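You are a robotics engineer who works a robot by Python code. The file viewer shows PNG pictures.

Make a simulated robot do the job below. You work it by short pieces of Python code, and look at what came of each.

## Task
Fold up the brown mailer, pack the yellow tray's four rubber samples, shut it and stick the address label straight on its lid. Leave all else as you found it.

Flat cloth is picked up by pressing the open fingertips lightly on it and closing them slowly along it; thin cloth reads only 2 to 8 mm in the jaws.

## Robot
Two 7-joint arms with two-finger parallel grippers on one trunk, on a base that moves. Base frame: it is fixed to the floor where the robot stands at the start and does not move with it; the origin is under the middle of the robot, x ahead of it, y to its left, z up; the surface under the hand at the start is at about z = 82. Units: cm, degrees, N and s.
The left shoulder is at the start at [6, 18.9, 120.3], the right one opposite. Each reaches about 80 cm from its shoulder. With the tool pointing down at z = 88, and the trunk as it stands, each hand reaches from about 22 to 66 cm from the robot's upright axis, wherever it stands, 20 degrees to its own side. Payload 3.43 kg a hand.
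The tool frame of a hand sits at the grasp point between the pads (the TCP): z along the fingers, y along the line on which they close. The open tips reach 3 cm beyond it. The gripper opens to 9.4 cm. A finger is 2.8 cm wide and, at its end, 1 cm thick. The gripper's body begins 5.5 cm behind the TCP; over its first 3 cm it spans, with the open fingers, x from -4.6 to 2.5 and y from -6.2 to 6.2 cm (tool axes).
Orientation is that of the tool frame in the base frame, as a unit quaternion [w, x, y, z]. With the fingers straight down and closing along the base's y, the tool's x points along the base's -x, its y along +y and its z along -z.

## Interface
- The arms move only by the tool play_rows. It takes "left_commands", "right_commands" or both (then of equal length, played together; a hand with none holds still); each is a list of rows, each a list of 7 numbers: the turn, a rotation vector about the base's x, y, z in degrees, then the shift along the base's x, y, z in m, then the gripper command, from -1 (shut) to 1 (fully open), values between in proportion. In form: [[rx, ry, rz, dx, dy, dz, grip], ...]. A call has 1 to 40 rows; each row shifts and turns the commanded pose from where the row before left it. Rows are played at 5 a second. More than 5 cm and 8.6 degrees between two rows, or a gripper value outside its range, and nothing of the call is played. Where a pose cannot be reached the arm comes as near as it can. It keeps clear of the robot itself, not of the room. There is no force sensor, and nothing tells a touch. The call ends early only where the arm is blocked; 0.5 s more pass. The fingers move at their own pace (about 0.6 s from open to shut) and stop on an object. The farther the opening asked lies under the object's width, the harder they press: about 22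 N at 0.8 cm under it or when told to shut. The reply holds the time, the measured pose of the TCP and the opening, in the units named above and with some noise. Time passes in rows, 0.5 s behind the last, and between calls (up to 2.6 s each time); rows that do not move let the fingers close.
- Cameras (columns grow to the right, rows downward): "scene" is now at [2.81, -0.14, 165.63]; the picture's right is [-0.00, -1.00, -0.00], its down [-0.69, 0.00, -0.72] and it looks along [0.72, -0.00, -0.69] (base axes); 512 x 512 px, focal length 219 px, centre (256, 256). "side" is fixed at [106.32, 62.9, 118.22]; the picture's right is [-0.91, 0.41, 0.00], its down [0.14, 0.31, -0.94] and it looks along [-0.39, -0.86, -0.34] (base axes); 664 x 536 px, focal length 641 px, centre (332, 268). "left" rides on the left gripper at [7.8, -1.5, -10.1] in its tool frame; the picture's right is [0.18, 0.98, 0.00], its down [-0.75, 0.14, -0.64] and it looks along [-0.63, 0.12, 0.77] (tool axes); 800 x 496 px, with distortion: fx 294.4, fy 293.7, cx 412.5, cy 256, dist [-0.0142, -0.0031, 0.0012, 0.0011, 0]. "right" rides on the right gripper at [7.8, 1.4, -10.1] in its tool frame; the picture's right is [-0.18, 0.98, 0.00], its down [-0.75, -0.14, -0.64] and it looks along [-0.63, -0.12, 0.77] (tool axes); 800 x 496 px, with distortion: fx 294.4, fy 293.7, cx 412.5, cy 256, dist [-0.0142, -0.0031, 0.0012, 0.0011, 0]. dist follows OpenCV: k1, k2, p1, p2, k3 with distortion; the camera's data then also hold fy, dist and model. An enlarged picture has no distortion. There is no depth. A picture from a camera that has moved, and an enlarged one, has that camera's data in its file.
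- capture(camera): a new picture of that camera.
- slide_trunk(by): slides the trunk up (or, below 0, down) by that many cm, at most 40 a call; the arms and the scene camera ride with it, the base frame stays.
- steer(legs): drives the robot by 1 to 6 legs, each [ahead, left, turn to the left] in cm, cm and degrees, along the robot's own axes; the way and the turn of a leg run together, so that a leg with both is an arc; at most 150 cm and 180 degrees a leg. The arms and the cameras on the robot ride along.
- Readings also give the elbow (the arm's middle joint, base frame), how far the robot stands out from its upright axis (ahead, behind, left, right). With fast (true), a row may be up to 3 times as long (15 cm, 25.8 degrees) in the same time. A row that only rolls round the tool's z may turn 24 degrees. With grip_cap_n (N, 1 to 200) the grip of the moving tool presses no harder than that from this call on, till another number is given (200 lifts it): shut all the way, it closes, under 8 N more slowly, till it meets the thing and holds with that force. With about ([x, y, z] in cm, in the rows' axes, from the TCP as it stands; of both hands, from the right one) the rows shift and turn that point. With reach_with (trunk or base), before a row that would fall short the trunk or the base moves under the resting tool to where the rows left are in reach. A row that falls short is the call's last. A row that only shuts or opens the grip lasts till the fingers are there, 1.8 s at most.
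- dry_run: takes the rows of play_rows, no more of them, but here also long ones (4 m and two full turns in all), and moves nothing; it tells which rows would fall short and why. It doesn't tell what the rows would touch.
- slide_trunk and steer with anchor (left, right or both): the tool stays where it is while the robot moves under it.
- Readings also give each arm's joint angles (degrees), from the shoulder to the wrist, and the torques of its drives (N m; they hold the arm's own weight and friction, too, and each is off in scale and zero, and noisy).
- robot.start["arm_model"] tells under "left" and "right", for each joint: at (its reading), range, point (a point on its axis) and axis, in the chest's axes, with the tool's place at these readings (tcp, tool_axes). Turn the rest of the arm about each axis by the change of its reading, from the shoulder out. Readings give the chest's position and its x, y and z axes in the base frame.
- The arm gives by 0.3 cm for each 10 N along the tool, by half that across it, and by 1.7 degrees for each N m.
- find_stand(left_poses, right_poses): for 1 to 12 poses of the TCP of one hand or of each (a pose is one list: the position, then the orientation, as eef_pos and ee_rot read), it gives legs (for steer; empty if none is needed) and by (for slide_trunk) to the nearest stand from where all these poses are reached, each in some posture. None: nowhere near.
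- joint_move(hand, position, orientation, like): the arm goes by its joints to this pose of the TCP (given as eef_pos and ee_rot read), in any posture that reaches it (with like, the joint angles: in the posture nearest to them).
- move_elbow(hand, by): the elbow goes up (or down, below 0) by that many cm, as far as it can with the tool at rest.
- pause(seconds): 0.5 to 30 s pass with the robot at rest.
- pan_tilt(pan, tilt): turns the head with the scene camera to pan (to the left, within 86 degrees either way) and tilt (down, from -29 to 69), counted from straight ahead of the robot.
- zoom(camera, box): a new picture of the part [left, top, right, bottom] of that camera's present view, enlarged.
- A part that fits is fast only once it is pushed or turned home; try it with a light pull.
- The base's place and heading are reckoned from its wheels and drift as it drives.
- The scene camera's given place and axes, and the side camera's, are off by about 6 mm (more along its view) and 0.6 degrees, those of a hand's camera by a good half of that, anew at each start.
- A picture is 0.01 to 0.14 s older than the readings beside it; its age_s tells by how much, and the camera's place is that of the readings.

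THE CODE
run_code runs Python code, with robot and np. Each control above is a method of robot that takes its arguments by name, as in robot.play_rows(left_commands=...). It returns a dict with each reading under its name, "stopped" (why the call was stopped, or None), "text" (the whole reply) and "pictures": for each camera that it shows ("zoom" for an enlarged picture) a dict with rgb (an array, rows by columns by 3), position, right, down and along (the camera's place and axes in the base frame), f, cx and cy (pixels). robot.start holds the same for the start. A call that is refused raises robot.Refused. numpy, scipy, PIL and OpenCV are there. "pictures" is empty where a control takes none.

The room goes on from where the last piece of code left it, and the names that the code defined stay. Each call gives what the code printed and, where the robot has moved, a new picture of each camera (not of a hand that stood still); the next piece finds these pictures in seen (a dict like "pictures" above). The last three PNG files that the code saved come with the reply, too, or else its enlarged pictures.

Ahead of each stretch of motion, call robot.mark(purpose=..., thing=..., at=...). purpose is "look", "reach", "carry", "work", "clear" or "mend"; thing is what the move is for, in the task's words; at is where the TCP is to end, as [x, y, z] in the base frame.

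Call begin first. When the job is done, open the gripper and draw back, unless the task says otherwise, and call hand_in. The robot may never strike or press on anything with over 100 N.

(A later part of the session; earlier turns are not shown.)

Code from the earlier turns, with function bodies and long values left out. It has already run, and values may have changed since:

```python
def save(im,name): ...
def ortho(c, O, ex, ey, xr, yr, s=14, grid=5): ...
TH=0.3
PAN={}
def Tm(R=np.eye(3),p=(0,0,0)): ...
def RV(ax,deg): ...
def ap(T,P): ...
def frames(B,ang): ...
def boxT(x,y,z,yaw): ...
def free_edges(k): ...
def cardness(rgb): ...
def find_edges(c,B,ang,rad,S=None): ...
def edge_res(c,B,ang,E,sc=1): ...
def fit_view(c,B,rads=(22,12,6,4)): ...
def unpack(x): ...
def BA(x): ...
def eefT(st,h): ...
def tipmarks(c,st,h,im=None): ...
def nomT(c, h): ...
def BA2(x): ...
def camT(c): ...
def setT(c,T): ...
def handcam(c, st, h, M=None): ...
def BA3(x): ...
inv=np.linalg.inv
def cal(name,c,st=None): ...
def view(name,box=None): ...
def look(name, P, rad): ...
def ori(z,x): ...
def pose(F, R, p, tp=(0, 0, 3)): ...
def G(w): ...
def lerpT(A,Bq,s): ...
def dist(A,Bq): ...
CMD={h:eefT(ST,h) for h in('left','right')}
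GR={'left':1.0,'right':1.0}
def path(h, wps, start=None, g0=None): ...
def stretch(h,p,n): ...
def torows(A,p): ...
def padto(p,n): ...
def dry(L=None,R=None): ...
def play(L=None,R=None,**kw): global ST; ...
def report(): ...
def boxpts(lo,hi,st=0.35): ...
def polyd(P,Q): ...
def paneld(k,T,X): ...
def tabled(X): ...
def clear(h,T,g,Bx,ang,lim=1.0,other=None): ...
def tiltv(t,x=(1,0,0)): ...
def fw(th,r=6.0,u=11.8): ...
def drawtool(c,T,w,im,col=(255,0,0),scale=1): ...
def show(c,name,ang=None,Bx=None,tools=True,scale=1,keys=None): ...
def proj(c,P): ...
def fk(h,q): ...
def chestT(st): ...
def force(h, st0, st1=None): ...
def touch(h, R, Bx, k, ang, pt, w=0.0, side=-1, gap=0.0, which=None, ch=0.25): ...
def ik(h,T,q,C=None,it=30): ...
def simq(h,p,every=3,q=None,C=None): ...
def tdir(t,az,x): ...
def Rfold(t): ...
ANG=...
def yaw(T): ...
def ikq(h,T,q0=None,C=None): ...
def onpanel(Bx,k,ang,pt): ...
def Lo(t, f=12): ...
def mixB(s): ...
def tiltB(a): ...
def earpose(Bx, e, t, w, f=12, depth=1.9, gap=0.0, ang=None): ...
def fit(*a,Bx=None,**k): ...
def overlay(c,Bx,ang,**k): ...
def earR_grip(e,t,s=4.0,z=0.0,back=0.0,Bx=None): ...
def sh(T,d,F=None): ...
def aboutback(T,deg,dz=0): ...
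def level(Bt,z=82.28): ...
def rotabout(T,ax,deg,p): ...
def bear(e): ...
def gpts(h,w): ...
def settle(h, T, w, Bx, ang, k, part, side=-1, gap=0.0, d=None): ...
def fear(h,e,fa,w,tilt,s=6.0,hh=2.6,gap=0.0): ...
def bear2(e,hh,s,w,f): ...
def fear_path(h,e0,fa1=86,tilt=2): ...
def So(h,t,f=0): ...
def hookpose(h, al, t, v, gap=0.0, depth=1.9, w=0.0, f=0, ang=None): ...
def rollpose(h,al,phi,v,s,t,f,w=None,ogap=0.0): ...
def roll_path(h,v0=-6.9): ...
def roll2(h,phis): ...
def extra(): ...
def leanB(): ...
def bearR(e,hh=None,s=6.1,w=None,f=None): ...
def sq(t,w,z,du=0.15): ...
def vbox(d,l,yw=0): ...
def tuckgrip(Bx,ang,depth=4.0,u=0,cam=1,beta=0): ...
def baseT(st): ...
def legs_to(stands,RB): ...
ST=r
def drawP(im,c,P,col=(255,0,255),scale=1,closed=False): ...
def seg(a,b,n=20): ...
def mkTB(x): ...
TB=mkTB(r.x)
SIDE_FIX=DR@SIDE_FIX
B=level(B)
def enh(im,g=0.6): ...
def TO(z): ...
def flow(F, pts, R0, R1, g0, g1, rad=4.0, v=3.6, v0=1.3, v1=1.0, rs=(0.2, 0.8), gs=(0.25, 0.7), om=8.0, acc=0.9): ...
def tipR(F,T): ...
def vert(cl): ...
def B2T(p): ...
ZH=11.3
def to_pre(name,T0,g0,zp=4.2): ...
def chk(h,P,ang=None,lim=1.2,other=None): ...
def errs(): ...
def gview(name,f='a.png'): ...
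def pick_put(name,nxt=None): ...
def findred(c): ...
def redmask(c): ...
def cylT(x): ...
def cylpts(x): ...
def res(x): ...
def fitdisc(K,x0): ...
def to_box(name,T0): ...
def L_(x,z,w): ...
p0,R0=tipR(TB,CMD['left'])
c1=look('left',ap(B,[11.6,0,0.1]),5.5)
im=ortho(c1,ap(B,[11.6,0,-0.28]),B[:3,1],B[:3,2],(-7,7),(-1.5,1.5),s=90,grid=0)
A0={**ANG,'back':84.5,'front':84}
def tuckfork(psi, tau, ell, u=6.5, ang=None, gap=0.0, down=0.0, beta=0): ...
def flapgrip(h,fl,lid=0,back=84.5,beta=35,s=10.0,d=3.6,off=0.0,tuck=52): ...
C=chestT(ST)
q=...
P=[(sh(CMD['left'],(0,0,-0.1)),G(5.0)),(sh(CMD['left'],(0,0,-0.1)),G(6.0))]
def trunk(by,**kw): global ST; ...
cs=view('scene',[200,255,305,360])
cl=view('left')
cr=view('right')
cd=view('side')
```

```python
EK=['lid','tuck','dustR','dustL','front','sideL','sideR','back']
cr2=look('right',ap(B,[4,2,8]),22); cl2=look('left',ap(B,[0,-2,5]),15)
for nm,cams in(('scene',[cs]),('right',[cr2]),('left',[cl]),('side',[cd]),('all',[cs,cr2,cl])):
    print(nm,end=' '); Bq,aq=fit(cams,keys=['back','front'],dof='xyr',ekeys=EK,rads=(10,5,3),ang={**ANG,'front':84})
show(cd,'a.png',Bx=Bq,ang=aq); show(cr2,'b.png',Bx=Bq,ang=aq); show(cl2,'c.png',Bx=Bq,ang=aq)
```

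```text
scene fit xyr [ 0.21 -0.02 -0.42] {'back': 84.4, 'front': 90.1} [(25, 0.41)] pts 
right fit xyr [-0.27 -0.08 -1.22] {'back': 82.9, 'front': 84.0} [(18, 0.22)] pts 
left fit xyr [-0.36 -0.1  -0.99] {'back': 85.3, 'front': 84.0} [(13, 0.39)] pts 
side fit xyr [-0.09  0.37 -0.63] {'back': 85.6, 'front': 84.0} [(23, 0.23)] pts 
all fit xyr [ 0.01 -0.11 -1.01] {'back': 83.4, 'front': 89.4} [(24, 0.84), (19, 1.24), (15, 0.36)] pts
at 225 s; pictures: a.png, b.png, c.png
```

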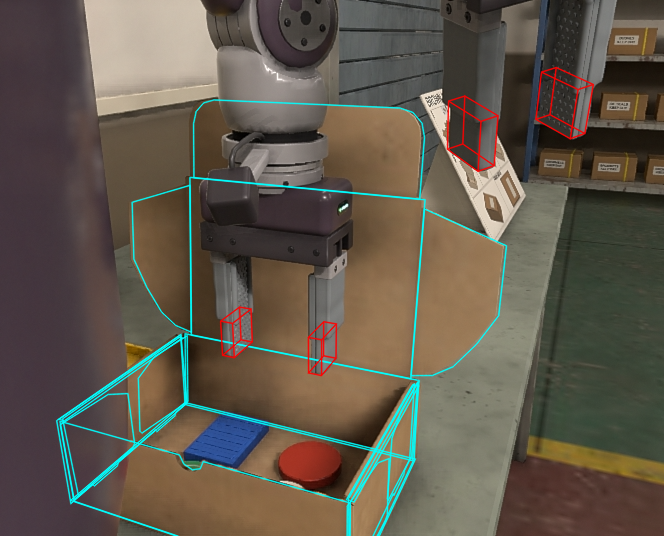

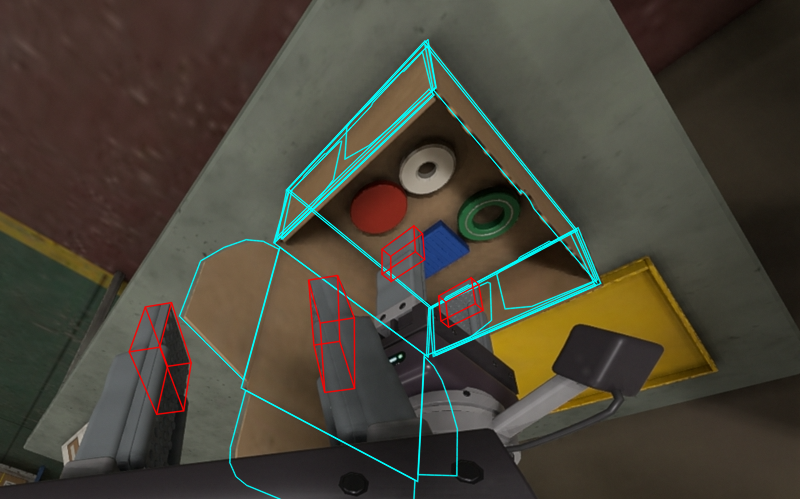

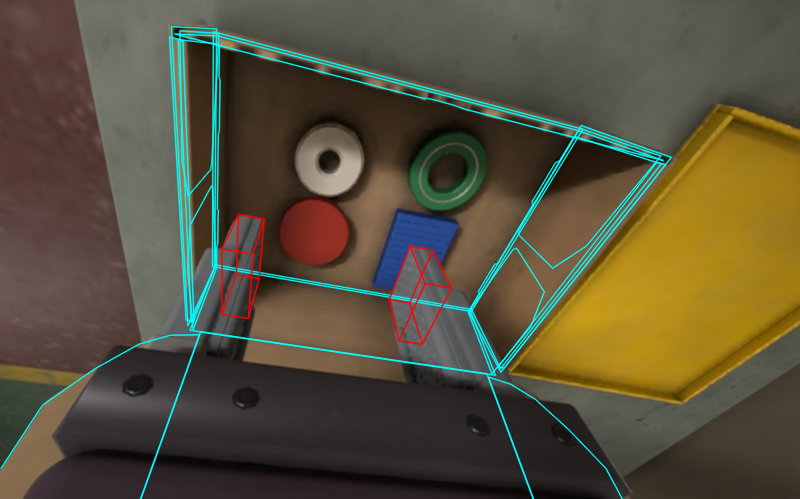

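```python
B=B@boxT(-0.2,-0.05,0,-0.9); ANG.update(back=84.5,front=88.5); A0=dict(ANG)
def radial(h,p,t,x):
    # tool leaning t degrees away from the shoulder, in the arm's plane; tip at p (box axes)
    s=ap(inv(B)@chestT(ST),[5.9,19 if h=='left' else -19,0]); r=np.array(p,float)-s
    return pose(B,tdir(t,np.degrees(np.arctan2(r[0],r[1])),x),p)
def tipath(h,wps,start=None,g0=None):
    # like path(), but the fingertip, not the TCP, moves straight
    K=Tm(np.eye(3),(0,0,3)); iK=inv(K)
    return [(T@iK,g) for T,g in path(h,[(w[0]@K,*w[1:]) for w in wps],start=(CMD[h] if start is None else start)@K,g0=g0)]
def back(T,d): return T@Tm(np.eye(3),(0,0,-d))
FG=dict(beta=40,s=9.6,d=4.0)
Tf,wf,_=tuckfork(0,46,4.7,u=7.5,gap=0.35)
Rw=[(radial('right',(18,-3,31),20,(1,-0.6,0)),G(5.5),2.0,7),(radial('right',(15,0,31.3),36,(1,-0.1,0)),G(5.8),2.0,7),(radial('right',(11,4.5,31.5),48,(1,0.2,0)),G(wf),2.0,7),(back(Tf,6.5),G(wf),2.0,6)]
RP=tipath('right',Rw)
TL0,_=flapgrip('left',0,off=6,**FG)
Lw=[(radial('left',(-4,-3,17),20,(-0.3,-1,0)),G(4.5),2.6,8),(radial('left',(-12,-2,20),42,(-0.9,-0.6,0)),G(3.5),2.6,8),(pose(B,tdir(48,45,(-1,0,0)),(-18,3,22)),G(3),2.6,8),(TL0,G(3),2.6,8)]
LP=tipath('left',Lw)
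print(len(RP),len(LP)); qR=simq('right',RP,every=2); qL=simq('left',LP,every=2)
chk('right',RP,lim=1.5); chk('left',LP,lim=1.5)
def flapseq(h,lid=42):
    out=[]
    for fl,ld,bk in [(f,0,84.5) for f in(0,12,25,37,50,62,75,85,96)]+[(96,2,89.5),(96,12,89.5),(96,25,89.5),(96,lid,89.5)]:
        out.append(flapgrip(h,fl,ld,bk,**FG))
    return out
for h in('left','right'):
    for T,a in flapseq(h): 
        r=[r for r in clear(h,T,G(0.7),B,a,1.5) if 'dust' not in r]
        if r: print(h,a['dustL'],a['lid'],r)
FL=tipath('left',[(T,-1,1.5,5) for T,a in flapseq('left')],start=TL0,g0=G(3))
simq('left',FL,every=3,q=qL)
dry(L=LP+FL)
```

```text
12 21
0 [  1.  16.  25. 116.  25.   4. -78.] 
2 [ -3.  26.   8. 127.   7.  -4. -69.] 
4 [ -5.  26.  10. 128.   2. -16. -75.] 
6 [ -7.  28.  12. 128.   0. -27. -82.] 
8 [ -9.  31.  14. 125.  -0. -36. -89.] 
10 [-15.  36.  10. 117.  19. -26. -98.] 
11 [ -18.   40.    5.  112.   37.  -20. -111.] 
0 [-28.  54.  22.  79.  -5.  19.  27.] 
2 [-22.  31.  52.  78. -24.   3.  32.] 
4 [-19.   8.  89.  56. -40.   4.  32.] 
6 [ -17.    2.   94.   60. -141.    7.  117.] 
8 [ -15.    0.   94.   67. -163.   18.  123.] 0.4
10 [ -13.   -1.   94.   69. -163.   24.  108.] 2.7
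12 [  -7.   -1.   94.   61. -163.   10.   92.] 7.0
14 [ 18.  16.  86.  50. -91. -41. -17.] 
16 [  18.   33.   62.   51. -114.  -45.   11.] 
18 [  17.   53.   38.   44. -133.  -58.   39.] 
20 [  16.   87.    7.   20. -143.  -85.   66.] 
left 85 0 ['body/tuck 1.10']
left 96 0 ['body/tuck 0.72']
left 96 2 ['body/tuck 0.72']
left 96 12 ['body/tuck 0.72']
left 96 25 ['body/tuck 0.72']
left 96 42 ['body/tuck 0.72']
right 85 0 ['body/tuck 1.10']
right 96 0 ['body/tuck 0.72']
right 96 2 ['body/tuck 0.72']
right 96 12 ['body/tuck 0.72']
right 96 25 ['body/tuck 0.72']
right 96 42 ['body/tuck 0.72']
0 [  15.   87.    8.   21. -143.  -84.   65.] 
3 [  12.   89.   10.   21. -142.  -79.   65.] 
6 [  13.   65.   34.   35. -134.  -60.   64.] 
9 [  12.   51.   48.   45. -123.  -45.   64.] 
12 [   9.   39.   59.   51. -108.  -33.   62.] 
15 [  4.  29.  72.  51. -89. -22.  60.] 
18 [ -3.  20.  86.  44. -71. -10.  59.] 
21 [-10.  17.  94.  35. -93.   5. 100.] 
24 [ -16.   16.   94.   45. -137.   21.  155.] 
27 [ -21.   26.   94.   49. -147.   46.  171.] 1.3
30 [ -25.   38.   94.   39. -143.   54.  171.] 4.8
32 [ -26.   51.   94.   23. -141.   54.  171.] 7.9
left 54 rows: left hand would fall short: row 5, 6, 7, 8, 9, 10, 11, 12, 13, 14, 15, 16, 17, 18, 19 (row 5: joint 3, 5 at its end (1 is at the shoulder); short by 1.7 cm and 11.0 degrees; another posture of the arm reaches the last pose; with reach_with the robot looks for a place from which the rows are in reach)
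at 225 s; pictures: scene, side
```

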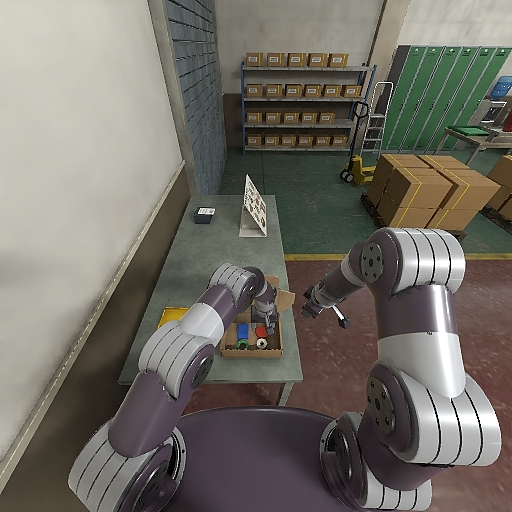

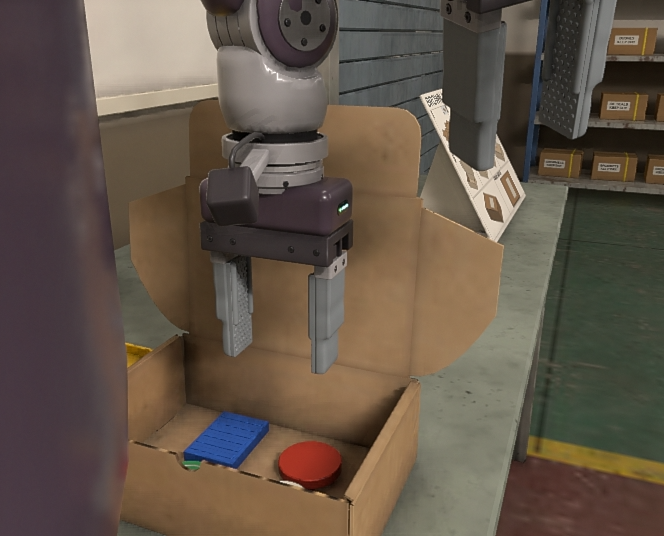

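```python
from scipy.interpolate import PchipInterpolator
def lean_of(h,T):
    # tip, lean along / across the arm's plane, and roll of a tool pose
    p,R=tipR(B,T); s=ap(inv(B)@chestT(ST),[5.9,19 if h=='left' else -19,0]); r=p-s; r[2]=0; r/=np.linalg.norm(r); n=np.array([r[1],-r[0],0])
    z=R[:,2]; t=np.degrees(np.arccos(-z[2])); hz=z[:2]/max(np.linalg.norm(z[:2]),1e-9)
    Rt=RV(np.cross([0,0,-1],np.r_[hz,0])+1e-12,t); x0=Rt.T@R[:,0]
    return np.r_[p,t*hz@r[:2],t*hz@n[:2],np.degrees(np.arctan2(x0[1],x0[0]))]
def lean_pose(h,v):
    p=np.array(v[:3],float); s=ap(inv(B)@chestT(ST),[5.9,19 if h=='left' else -19,0]); r=p-s; r[2]=0; r/=np.linalg.norm(r); n=np.array([r[1],-r[0],0])
    l=v[3]*r+v[4]*n; a=np.radians(v[5])
    return pose(B,RV(np.cross([0,0,-1],l)+1e-12,np.linalg.norm(l))@ori((0,0,-1),(np.cos(a),np.sin(a),0)),p)
def leanpath(h,keys,g1,start=None,g0=None,v=2.8,om=7.5,v1=1.0,gs=(0.2,0.8)):
    V=np.array([lean_of(h,CMD[h] if start is None else start)]+[lean_of(h,k) if np.ndim(k)==2 else np.array(k,float) for k in keys])
    V[:,5]=np.degrees(np.unwrap(np.radians(V[:,5])))
    d=np.maximum(np.linalg.norm(np.diff(V[:,:3],axis=0),axis=1)/v,np.linalg.norm(np.diff(V[:,3:],axis=0),axis=1)/om); u=np.r_[0,np.cumsum(d)]
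    U=np.linspace(0,u[-1],200); Ts=[lean_pose(h,x) for x in PchipInterpolator(u,V)(U)]
    D=np.array([dist(a,b) for a,b in zip(Ts[:-1],Ts[1:])]); S=np.cumsum(D[:,0]); vv=np.minimum(v,np.minimum(np.sqrt(1.5**2+1.8*S),np.sqrt(v1**2+1.1*(S[-1]-S))))
    t=np.r_[0,np.cumsum(np.maximum(D[:,0]/vv,D[:,1]/om))]; n=int(np.ceil(t[-1])); g0=GR[h] if g0 is None else g0; f=PchipInterpolator(u,V)
    return [(lean_pose(h,f(np.interp(ti,t,U))),g0+(g1-g0)*np.clip((ti/t[-1]-gs[0])/(gs[1]-gs[0]),0,1)) for ti in np.linspace(0,t[-1],n+1)[1:]]
FG=dict(beta=42,s=9.6,d=3.9)
TL0,_=flapgrip('left',0,off=5.5,**FG)
print(lean_of('left',CMD['left']),lean_of('left',TL0),lean_of('right',CMD['right']),lean_of('right',back(Tf,6.5)))
LP=leanpath('left',[(0,-3,15,12,0,-100),(-11,-3,18.5,50,0,-135),(-17.5,2.5,21,40,25,-165),TL0],G(3))
RP=leanpath('right',[(18,-3,31,24,0,-30),(13,2,31.3,44,0,-8),back(Tf,6.5)],G(wf))
print(len(LP),len(RP)); qL=simq('left',LP,every=2); qR=simq('right',RP,every=2)
def flapseq(h,lid=41):
    return [flapgrip(h,fl,ld,bk,**FG) for fl,ld,bk in [(0,0,84.5),(12,0,84.5),(25,0,84.5),(37,0,84.5),(50,0,85.5),(62,0,87.5),(74,0.5,89),(85,3,89.5),(96,6,89.5),(96,15,89.5),(96,28,89.5),(96,lid,89.5)]]
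FLc=[(T,-1) for T,a in flapseq('left')]
print(robot.dry_run(left_commands=torows(CMD['left'],LP+FLc))['text'])
TK=[(T,G(w)) for T,w,a in [tuckfork(ps,ta,4.6,u=7.5) for ps,ta in((0,46),(30,50),(55,55),(75,75),(95,95),(75,75),(55,58))]]
TR0,_=flapgrip('right',0,off=5.5,**FG)
RQ=leanpath('right',[(16,7.5,25.5,42,-22,0),TR0],G(3),start=TK[-1][0],g0=TK[-1][1])
print(len(RQ),robot.dry_run(right_commands=torows(CMD['right'],RP+TK+RQ+[(T,-1) for T,a in flapseq('right')]))['text'])
```

```text
[  4.44  -2.15  13.53  -0.37  -0.17 -89.28] [ -19.1    10.22   21.32   -5.32   41.96 -177.89] [ 20.21  -3.79  30.66  19.69  -2.41 -42.89] [ 7.5   8.18 30.52 39.33  9.66 -0.  ]
20 11
0 [-28.  55.  22.  78.  -0.  21.  24.] 
2 [-24.  44.  31.  91.  -3.  -2.  12.] 
4 [-20.  38.  40.  97.   0. -23.  -2.] 
6 [-16.  36.  47. 101.  -0. -44. -14.] 
8 [-13.  36.  53. 102.  -0. -60. -28.] 
10 [ -4.  34.  53. 104.  -7. -59. -45.] 
12 [ 11.  35.  45. 100. -36. -48. -45.] 
14 [ 17.  47.  26.  93. -75. -40. -19.] 
16 [  18.   63.    5.   84. -114.  -45.   21.] 
18 [  17.   81.   -7.   58. -137.  -67.   50.] 
19 [  16.   97.  -14.   35. -141.  -84.   63.] 
0 [  1.  11.  32. 113.  29.   3. -82.] 
2 [ -3.  -5.  57.  99.  26.   0. -87.] 
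4 [ -5. -17.  78.  87.  -2.  -7. -67.] 
6 [ -9. -11.  80.  80.   3. -13. -77.] 
8 [ -15.    6.   62.   81.   34.  -14. -109.] 
10 [ -18.   20.   44.   87.   53.  -15. -127.] 
every row is in reach
Traceback (most recent call last):
  File "code128", line 33, in <module>
    print(len(RQ),robot.dry_run(right_commands=torows(CMD['right'],RP+TK+RQ+[(T,-1) for T,a in flapseq('right')]))['text'])
                  ~~~~~~~~~~~~~^^^^^^^^^^^^^^^^^^^^^^^^^^^^^^^^^^^^^^^^^^^^^^^^^^^^^^^^^^^^^^^^^^^^^^^^^^^^^^^^^^^
Refused: the rows must be a list of 1 to 40 entries
at 225 s; pictures: scene, side
```

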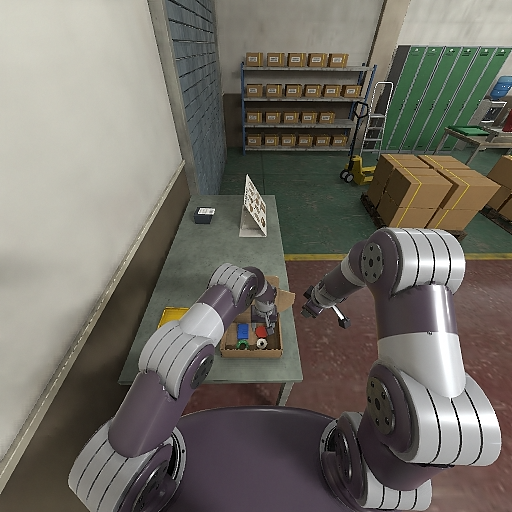

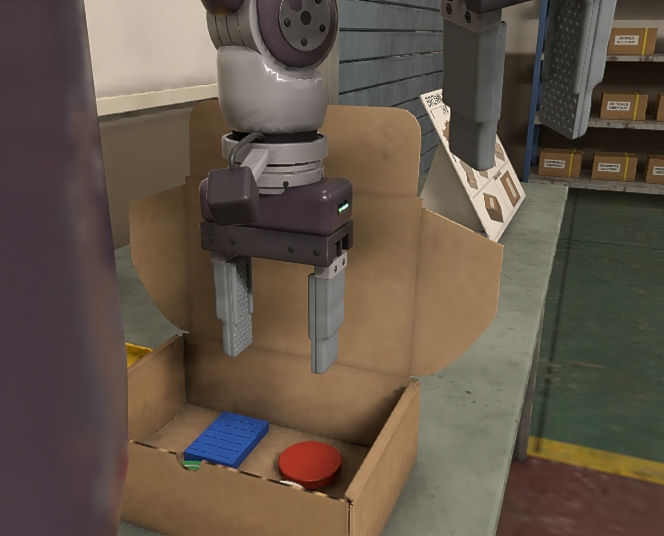

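```python
TL0,_=flapgrip('left',0,off=5.6,**FG); TR0,_=flapgrip('right',0,off=5.6,**FG)
LP=leanpath('left',[(0,-3,15,12,0,-100),(-11,-3,18.5,48,0,-135),(-18,2.5,21.5,38,24,-165),TL0],G(3))
Tf,wf,_=tuckfork(0,48,4.7,u=7.5,gap=0.35)
RP=leanpath('right',[(19.5,-3.3,30.7,19.7,0,-38),(13,2,31.3,46,0,-10),back(Tf,6.5)],G(wf))
qR=simq('right',RP,every=2)
TK=[(T,G(w)) for T,w,a in [tuckfork(ps,ta,4.6,u=7.5) for ps,ta in((0,48),(55,56),(95,95),(55,58))]]
RQ=leanpath('right',[(16,7.5,25.5,42,-22,0),TR0],G(3),start=TK[-1][0],g0=TK[-1][1])
seq=RP+TK+RQ[1::2]+[(T,-1) for T,a in flapseq('right')]
print(len(seq),robot.dry_run(right_commands=torows(CMD['right'],seq))['text'])
print(robot.dry_run(left_commands=torows(CMD['left'],LP+[(T,-1) for T,a in flapseq('left')]))['text'])
RPd=[(CMD['right'],GR['right'])]*(len(LP)-len(RP)-3)+RP; RPd=padto(RPd,len(LP))
for i,(l,r) in enumerate(zip(LP,RPd)):
    a=clear('left',*l,B,ANG,1.5,other=r); b=clear('right',*r,B,ANG,1.5)
    if a or b: print(i,a,b)
```

```text
0 [  0.  27.   6. 127.  16.   1. -69.] 
2 [ -3.  19.  21. 121.  -1. -10. -59.] 
4 [ -5.  19.  26. 123.  -1. -28. -66.] 
6 [ -9.  23.  27. 119.   1. -35. -73.] 
8 [-15.  29.  23. 111.  18. -28. -91.] 
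10 [ -19.   35.   17.  106.   35.  -23. -108.] 
32 right hand would fall short: row 8, 9, 10, 11, 12, 13, 14, 15, 16, 29, 30, 31, 32 (row 8: the arm would meet the other arm; short by 2.2 cm and 4.0 degrees; another posture of the arm reaches the last pose; with reach_with the robot looks for a place from which the rows are in reach)
every row is in reach
17 ['f+/dustL 1.36'] []
18 ['f+/dustL 1.31'] []
at 225 s; pictures: scene, side
```

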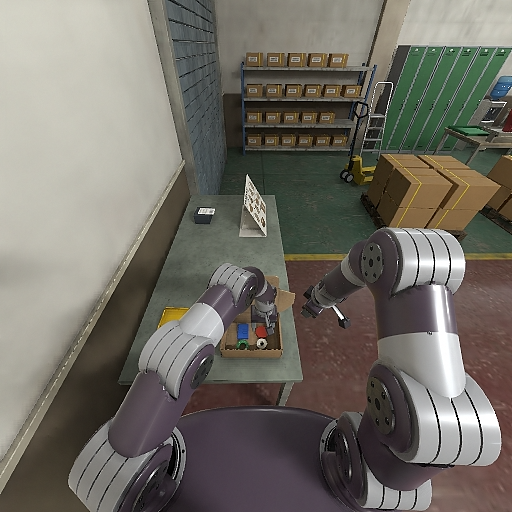

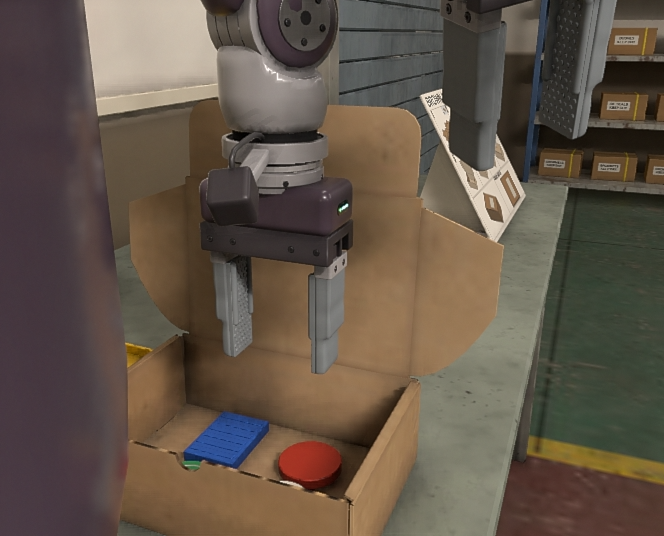

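```python
fs=lambda h:[(T,-1) for T,a in flapseq(h)]
mid=TK+RQ[2::3]+[RQ[-1]]
Ls=LP+[LP[-1]]*len(mid)+[fs('left')[i] for i in(0,2,4,5,6,7,8,9,10,11)]; Rs=RPd+mid+[fs('right')[i] for i in(0,2,4,5,6,7,8,9,10,11)]
print(len(Ls),len(Rs),robot.dry_run(left_commands=torows(CMD['left'],Ls),right_commands=torows(CMD['right'],Rs))['text'])
```

```text
38 38 every row is in reach
at 225 s; pictures: scene, side
```

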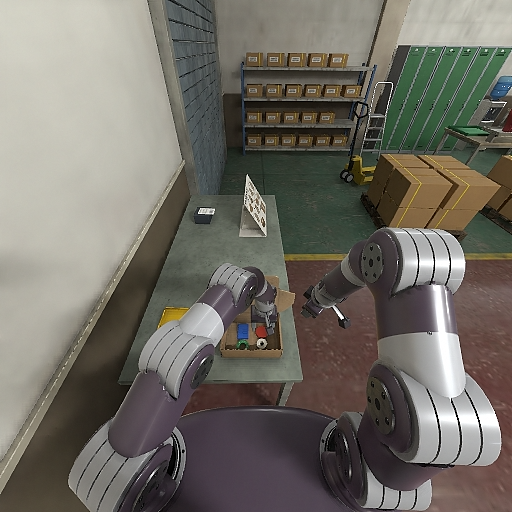

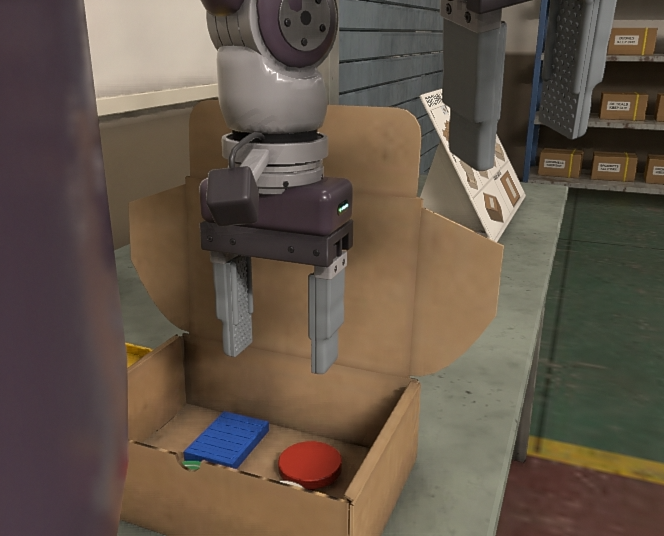

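```python
robot.mark(purpose='reach',thing='brown mailer: tuck flap and left dust flap',at=[float(x) for x in Tf[:3,3]])
play(L=LP,R=RPd); extra(); errs()
cs=view('scene',[185,255,320,390]); cl=view('left'); cr=view('right'); cd=view('side')
for nm,cams in(('scene',[cs]),('right',[cr]),('left',[cl]),('side',[cd])):
    print(nm,end=' '); Bq,aq=fit(cams,keys=['back'],dof='xyr',ekeys=EK,rads=(10,5,3))
show(cd,'a.png'); show(cr,'b.png'); show(cl,'c.png')
```

```text
left tip(box) [-19.31  10.39  21.48] err [-0.03 -0.24  0.07] 0.6 deg w 2.97 q [16.3, 101.3, -17.4, 29.3, -141.6, -87.6, 66.0] tau [0.17, -17.11, -11.58, -5.06, 1.08, -0.4, 0.01]
right tip(box) [ 7.42  8.06 30.33] err [ 0.06 -0.08  0.04] 0.5 deg w 6.6 q [-18.8, 19.0, 46.0, 86.6, 48.0, -18.4, -121.8] tau [-0.02, -12.17, -9.51, -4.83, -0.19, -0.78, 0.07]
t 231.3 chest [128.63, 49.28, 133.66]
left err(box) [-0.16  0.18  0.07] rot(box) [-0.37 -0.42 -0.09]
right err(box) [-0.1   0.    0.04] rot(box) [ 0.06 -0.28 -0.38]
scene fit xyr [0.28 0.15 0.04] {'back': 84.6} [(36, 0.19)] pts 
right fit xyr [-1.53 -0.3   0.13] {'back': 84.5} [(2, 0.0)] pts 
left fit xyr [ 0.03 -0.1   0.02] {'back': 84.5} [(2, 0.42)] pts 
side fit xyr [0.12 0.23 0.41] {'back': 84.6} [(27, 0.14)] pts
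at 231 s; pictures: scene, right, left, side, a.png, b.png, c.png
```

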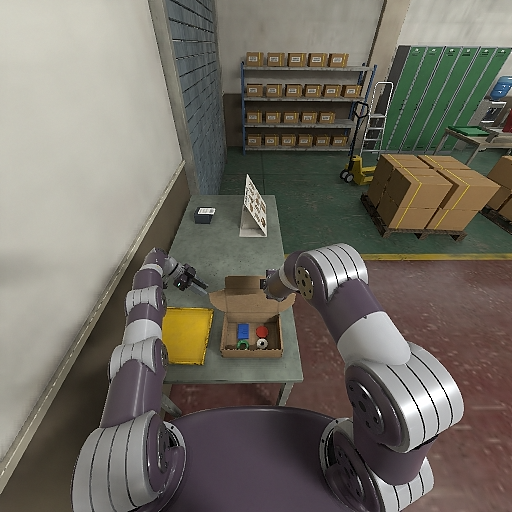

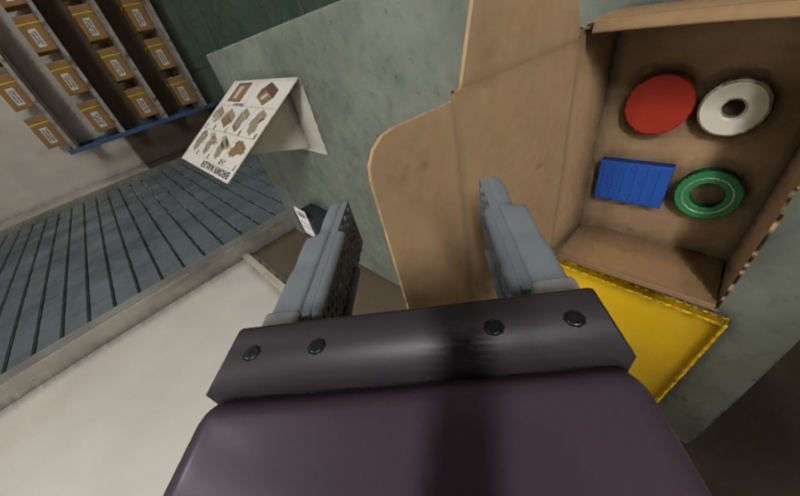

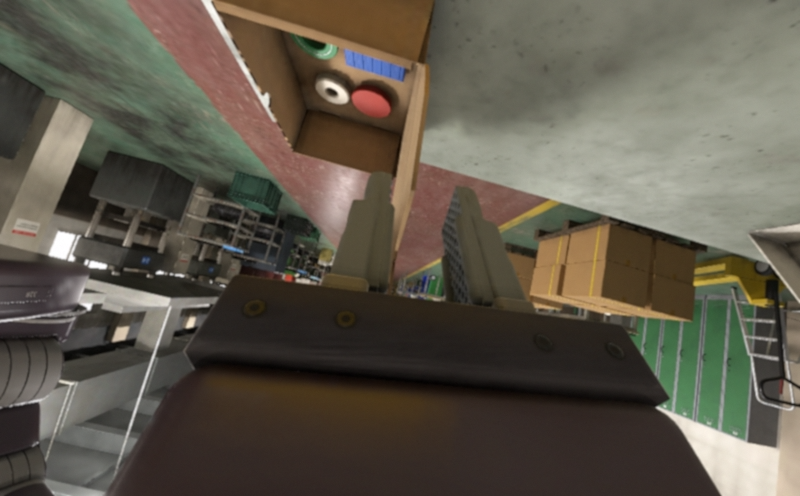

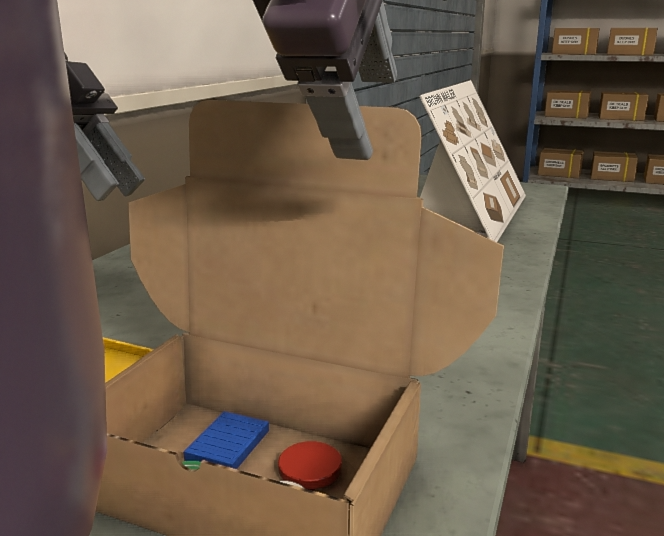

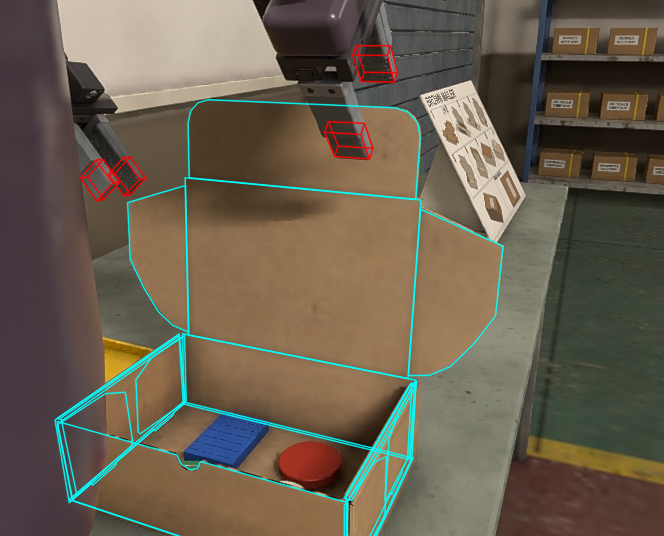

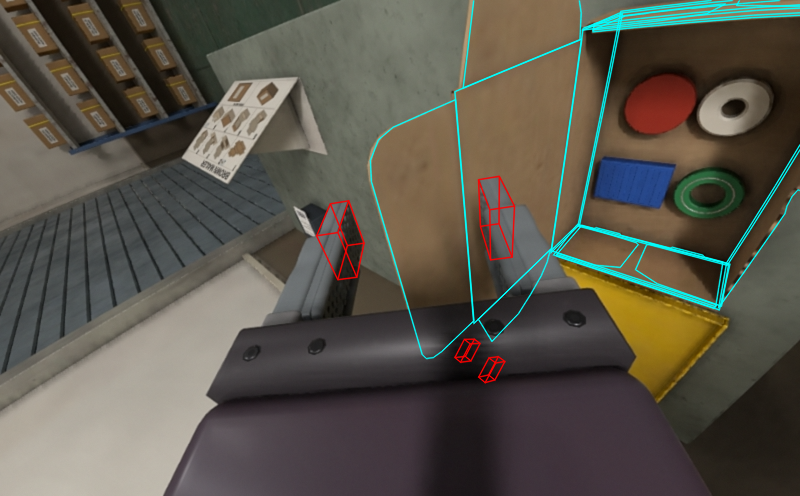

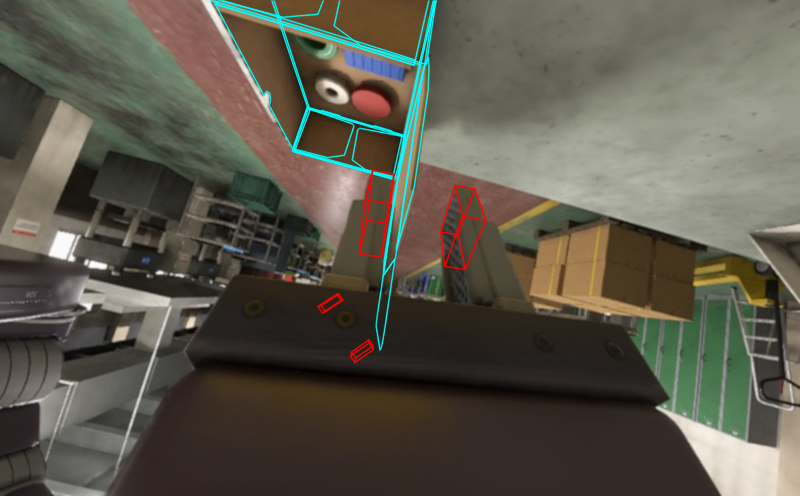

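```python
Tf,wf,_=tuckfork(0,48,4.7,u=7.5,gap=0.3)
P1=tipath('right',[(back(Tf,1.5),G(wf),2.0),(Tf,G(wf),1.0)])
P2=[]
for ps,ta,el in((0,48,4.75),(6,48,4.72),(13,49,4.7),(21,50,4.66),(30,51,4.62),(39,53,4.58),(48,55,4.55),(57,58,4.5),(64,64,4.5),(71,71,4.5),(78,78,4.5),(85,85,4.5),(91,91,4.5),(96,96,4.5),(97,97,4.5)):
    T,w,a=tuckfork(ps,ta,el,u=7.5,down=0.25*min(ps/30,1)); P2.append((T,G(w-0.35*min(ps/8,1)) if ta>ps+1.5 else -1))
for ps,wg in((90,0),(82,0.7),(74,0.8),(66,1.2),(59,2.2),(54,3.2)):
    T,w,a=tuckfork(ps,ps,4.5,u=7.5,down=0.15 if wg<1 else 0); P2.append((T,G(wg)))
P3=leanpath('right',[(14.5,8.3,25.3,45,0,0),(18.5,9.3,24,25,-28,0),TR0],G(3),start=P2[-1][0],g0=P2[-1][1])
for ps in(47,53,59): chk('right',P3,ang={**ANG,'tuck':ps},lim=0.6)
print(len(P1),len(P2),len(P3)); simq('right',P1+P2+P3,every=4); dry(R=P1+P2+P3)
```

```text
0 [ 9.35  8.33 25.41] ['f-/tuck 0.40']
  1 [11.86  8.31 25.38] ['f-/tuck 0.53']
4 21 12
0 [ -18.   23.   47.   82.   45.  -17. -120.] 
4 [ -16.   33.   45.   73.   44.  -16. -120.] 
8 [ -18.   25.   54.   74.   37.  -22. -112.] 
12 [-21.  24.  68.  72.  27. -44. -98.] 
16 [-23.  44.  75.  54.  24. -80. -93.] 
20 [-23.  34.  75.  61.  25. -69. -94.] 
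24 [ -19.   22.   62.   74.   33.  -28. -106.] 
28 [  1.  20.  60.  76. -31. -20. -58.] 
32 [  15.   58.    4.   88. -110.  -37.   15.] 
36 [  16.   92.  -13.   43. -140.  -79.   61.] 
right 37 rows: every row is in reach
at 231 s; pictures: scene, side
```

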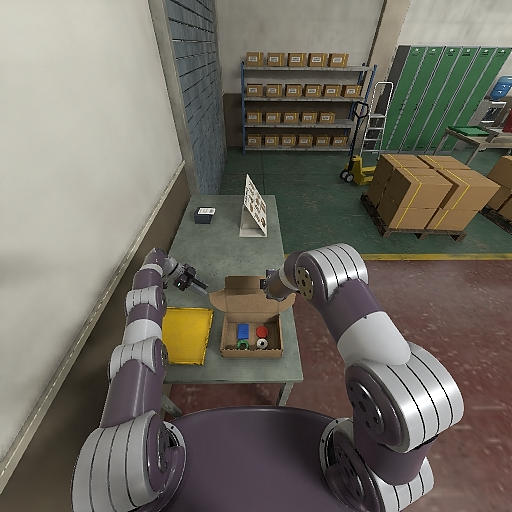

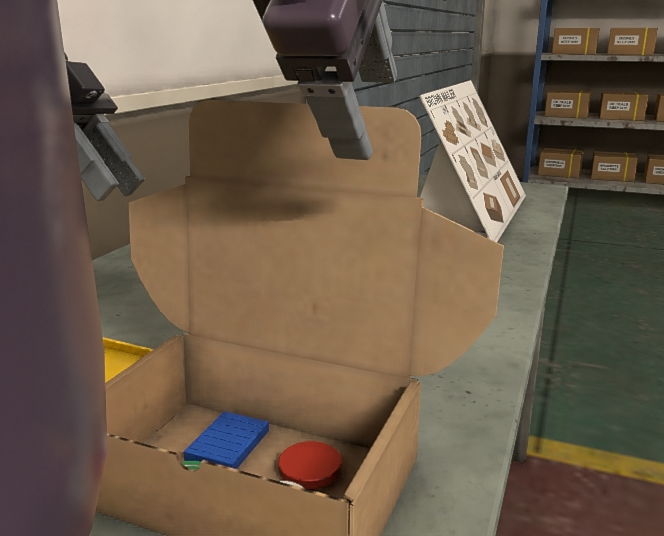

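```python
robot.mark(purpose='work',thing='brown mailer: crease the tuck flap',at=[float(x) for x in P2[14][0][:3,3]])
ok=play(R=P1+P2[:15]); extra()
cdm=view('side'); show(cdm,'a.png',ang={**ANG,'tuck':97})
if ok and 0.15<ST['right_gripper_width']<1.1:
    robot.mark(purpose='reach',thing='brown mailer: right dust flap',at=[float(x) for x in flapgrip('right',0,**FG)[0][:3,3]])
    play(R=P2[15:]+P3); extra(); errs(); ANG['tuck']=52
    cs=view('scene',[185,255,320,390]); cl=view('left'); cr=view('right'); cd=view('side')
    for nm,cams in(('scene',[cs]),('side',[cd])):
        print(nm,end=' '); Bq,aq=fit(cams,keys=['back','tuck'],dof='xyr',ekeys=EK,rads=(14,7,3))
    show(cd,'b.png'); show(cr,'c.png')
```

```text
left tip(box) [-19.32  10.36  21.51] err [-0.   -0.22  0.1 ] 0.6 deg w 2.97 q [16.3, 100.5, -17.8, 31.1, -141.6, -87.2, 65.6] tau [0.57, -17.2, -11.26, -5.41, 0.99, -0.45, 0.0]
right tip(box) [ 7.4   7.72 23.5 ] err [ 0.03 -0.11  0.22] 0.4 deg w 0.67 q [-23.7, 50.2, 74.9, 48.6, 24.6, -86.2, -92.4] tau [-0.15, -11.67, -6.07, -2.71, -0.1, -0.89, 0.04]
t 236.2 chest [128.66, 49.32, 133.16]
Traceback (most recent call last):
  File "code133", line 3, in <module>
    cdm=view('side'); show(cdm,'a.png',ang={**ANG,'tuck':97})
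                      ~~~~^^^^^^^^^^^^^^^^^^^^^^^^^^^^^^^^^^^
  File "code20", line 12, in show
    im=overlay(c,B if Bx is None else Bx,ANG if ang is None else ang,scale=scale,keys=keys)
  File "code43", line 5, in overlay
    def overlay(c,Bx,ang,**k): return _ov0(c,Tm(np.eye(3),ZV)@Bx,ang,**k)
                                      ~~~~^^^^^^^^^^^^^^^^^^^^^^^^^^^^^^^
  File "code10", line 45, in overlay
    P=P3(k); Q=np.concatenate([np.linspace(P[i],P[(i+1)%len(P)],6) for i in range(len(P))])
TypeError: 'list' object is not callable
at 236 s; pictures: scene, right, side
```

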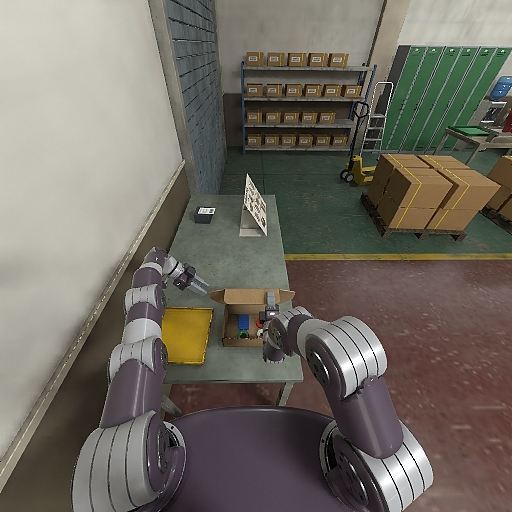

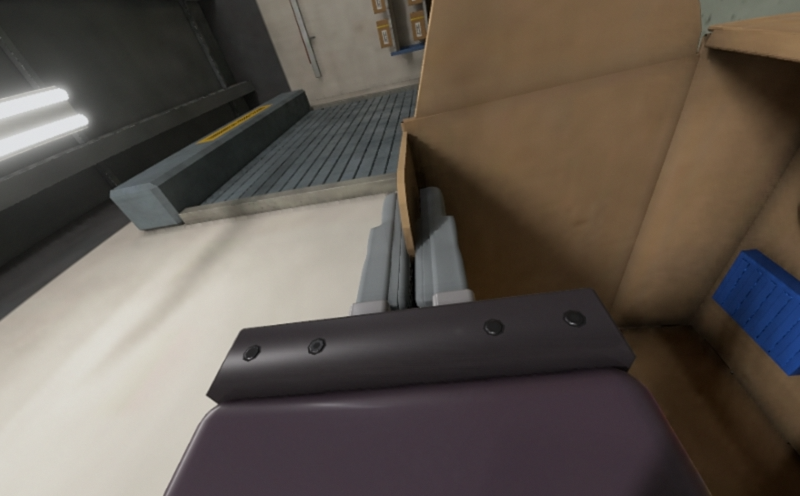

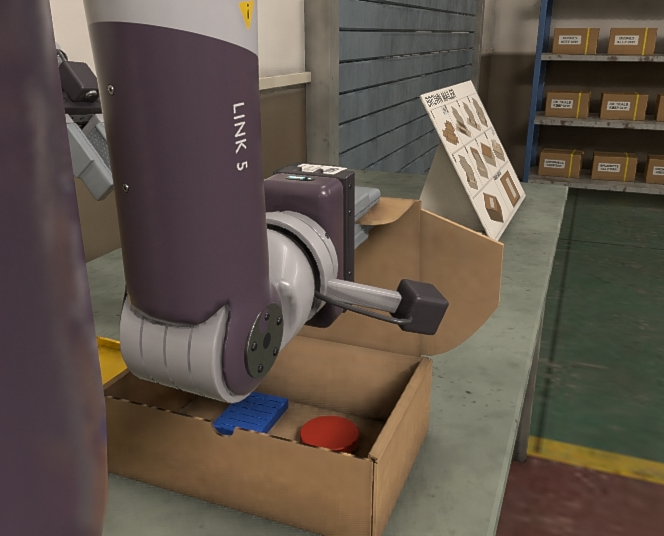

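```python
PR3=P3
def P3(k,z=0): return np.array([(a,b,z) for a,b in PAN[k]])
cs=view('scene',[195,265,310,380]); cl=view('left'); cr=view('right'); cd=view('side')
B0=B@boxT(0,4.3,0,0); a0={**ANG,'back':90,'lid':8,'tuck':80}
Bq,aq=fit([cs,cd,cl],keys=['back','lid'],dof='xyr',ekeys=['dustR','dustL','front','sideL','sideR'],rads=(25,12,6,3),Bx=B0,ang=a0)
print((inv(B)@Bq)[:3,3],yaw(inv(B)@Bq))
show(cs,'a.png',Bx=Bq,ang=aq,scale=2); show(cd,'b.png',Bx=Bq,ang=aq); show(cr,'c.png',Bx=Bq,ang=aq)
```

```text
fit xyr [-0.1  -0.26 -0.82] {'back': 86.4, 'lid': 11.0} [(20, 0.42), (8, 0.6), (16, 0.48)] pts 
[-0.1   4.04  0.  ] -0.8218748953424125
at 236 s; pictures: a.png, b.png, c.png
```

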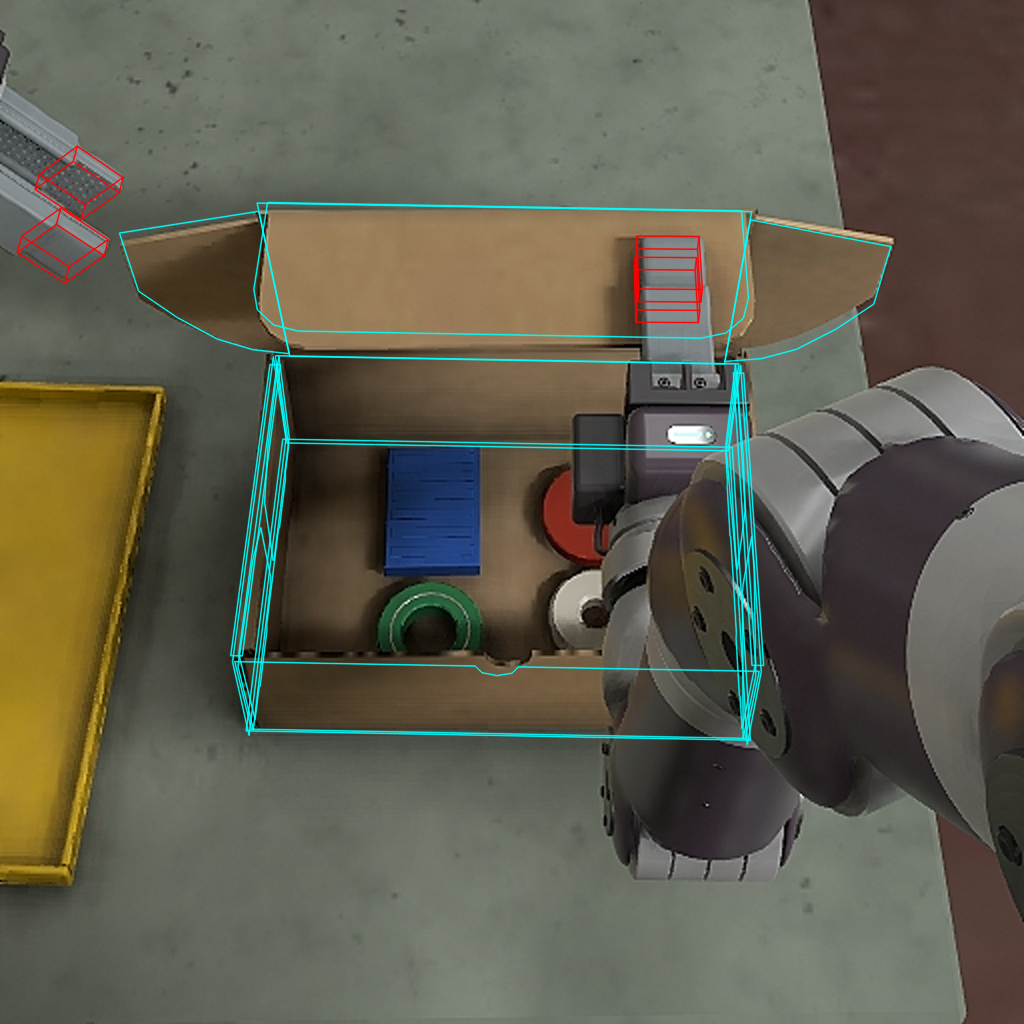

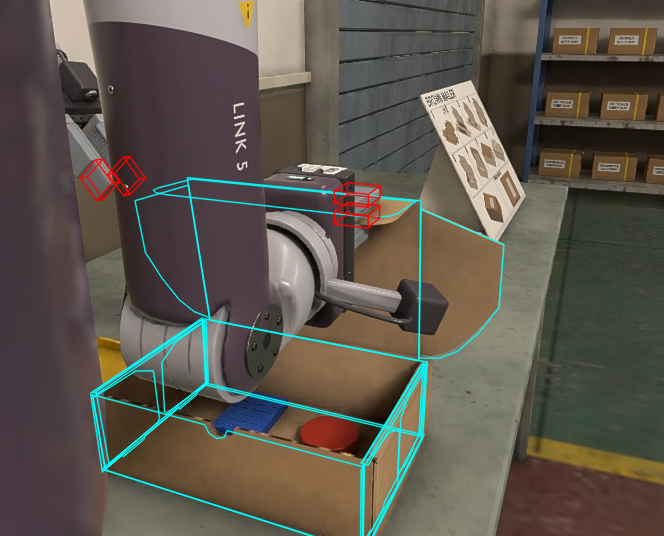

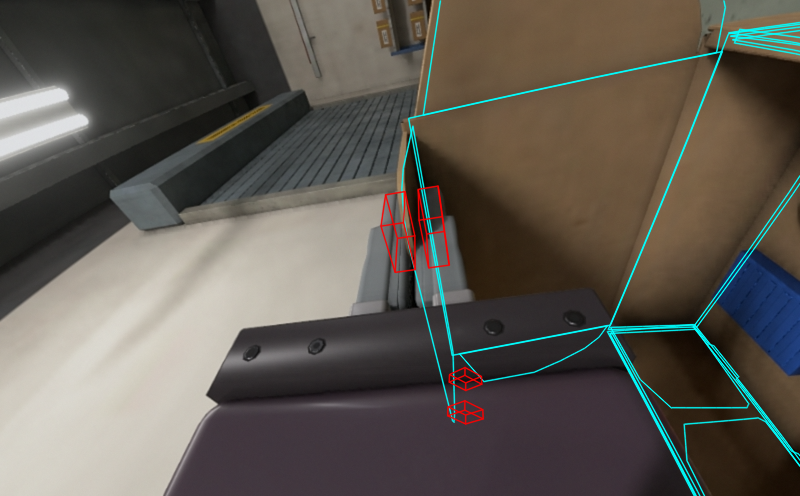

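```python
cd=view('side',[290,180,664,482]); cd3=view('side',[330,340,570,534])
B0=B@boxT(0.1,4.7,0,-0.3); a0={**ANG,'back':89,'lid':10,'tuck':82,'front':89}
Bq,aq=fit([cd,cd3,cl],keys=['back','lid'],dof='xyrza',ekeys=['dustR','dustL','front','sideL','sideR'],rads=(14,7,3),Bx=B0,ang=a0)
print((inv(B)@Bq)[:3,3],yaw(inv(B)@Bq))
show(cl,'a.png',Bx=Bq,ang=aq); show(cd3,'b.png',Bx=Bq,ang=aq); show(cr,'c.png',Bx=Bq,ang=aq)
```

```text
fit xyrza [-0.88 -0.64  0.4  -0.35 -0.76] {'back': 89.5, 'lid': 10.1} [(13, 0.09)] pts 
[-0.79  4.06 -0.35] 0.1007345368681907
at 236 s; pictures: a.png, b.png, c.png
```

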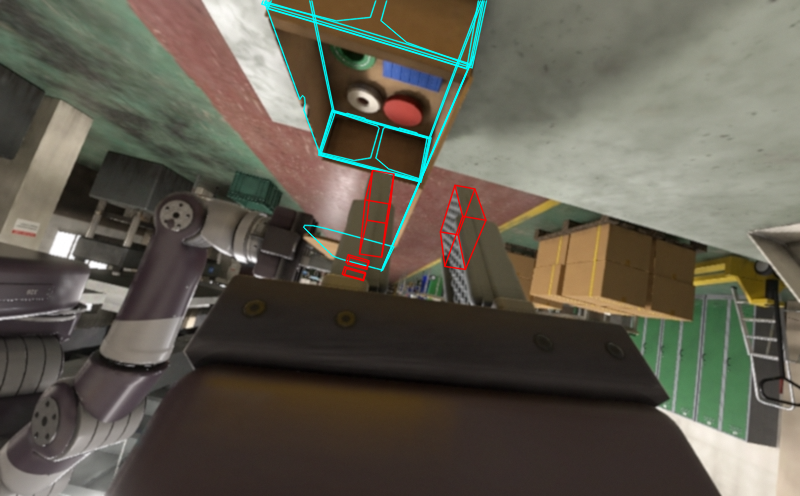

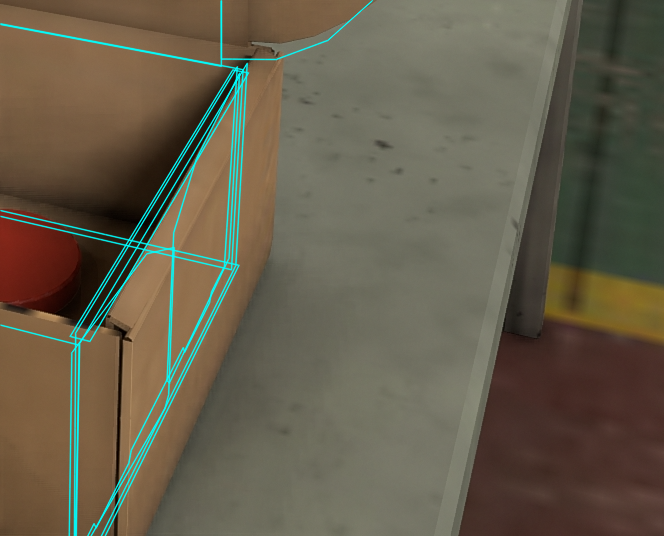

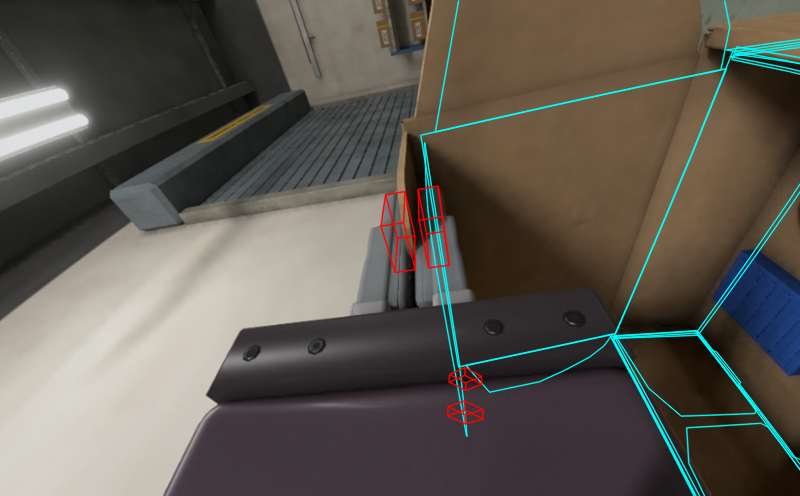

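```python
def shiftcam(c,d): o=dict(c); o['position']=np.array(c['position'])+B[:3,:3]@np.array(d,float); return o
SCF=B[:3,:3]@np.array([-0.28,-0.15,0]); SDF=B[:3,:3]@np.array([-0.1,-0.2,0])
SIDE_FIX=Tm(np.eye(3),SDF)@SIDE_FIX
_view0=view
def view(name,box=None):
    c=_view0(name,box)
    if name=='scene': c=dict(c); c['position']=np.array(c['position'])+SCF
    return c
cs=view('scene',[195,265,310,380]); cd3=view('side',[330,340,570,534]); cd=view('side',[290,180,664,482])
pts=[(cd3,'sideR',(20.52,-8.32,-0.3),(132,338)),(cd3,'sideR',(20.52,8.32,-0.3),(283,55)),(cd3,'sideR',(12.5,8.32,-0.3),(271,252)),
     (cr,'lid',(11.52,32,0),(405,124)),(cr,'lid',(11.52,16.04,0),(700,50)),
     (cs,'front',(0,-14.98,0),(251.5,331)),(cs,'dustL',(-18.44,28.94,0),(63,121)),(cs,'dustR',(18.44,28.94,0),(446,122))]
Bq,aq=fit([],pts=pts,keys=['back','lid'],dof='xyrza',Bx=B0,ang=a0)
print((inv(B)@Bq)[:3,3],yaw(inv(B)@Bq))
show(cs,'a.png',Bx=Bq,ang=aq,scale=2); show(cd,'b.png',Bx=Bq,ang=aq); show(cl,'c.png',Bx=Bq,ang=aq)
```

```text
fit xyrza [-0.11 -0.55  1.01 -0.09  0.08] {'back': 80.0, 'lid': 22.8} [] pts [-2.9 -0.1 -0.5 -7.7 -0.8 -0.6  4.8 -5.8  4.7 -1.4  3.3  3.2 -4.5  1.3  3.3 -1.4]
[-0.01  4.15 -0.09] 0.7061768642792315
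at 236 s; pictures: a.png, b.png, c.png
```

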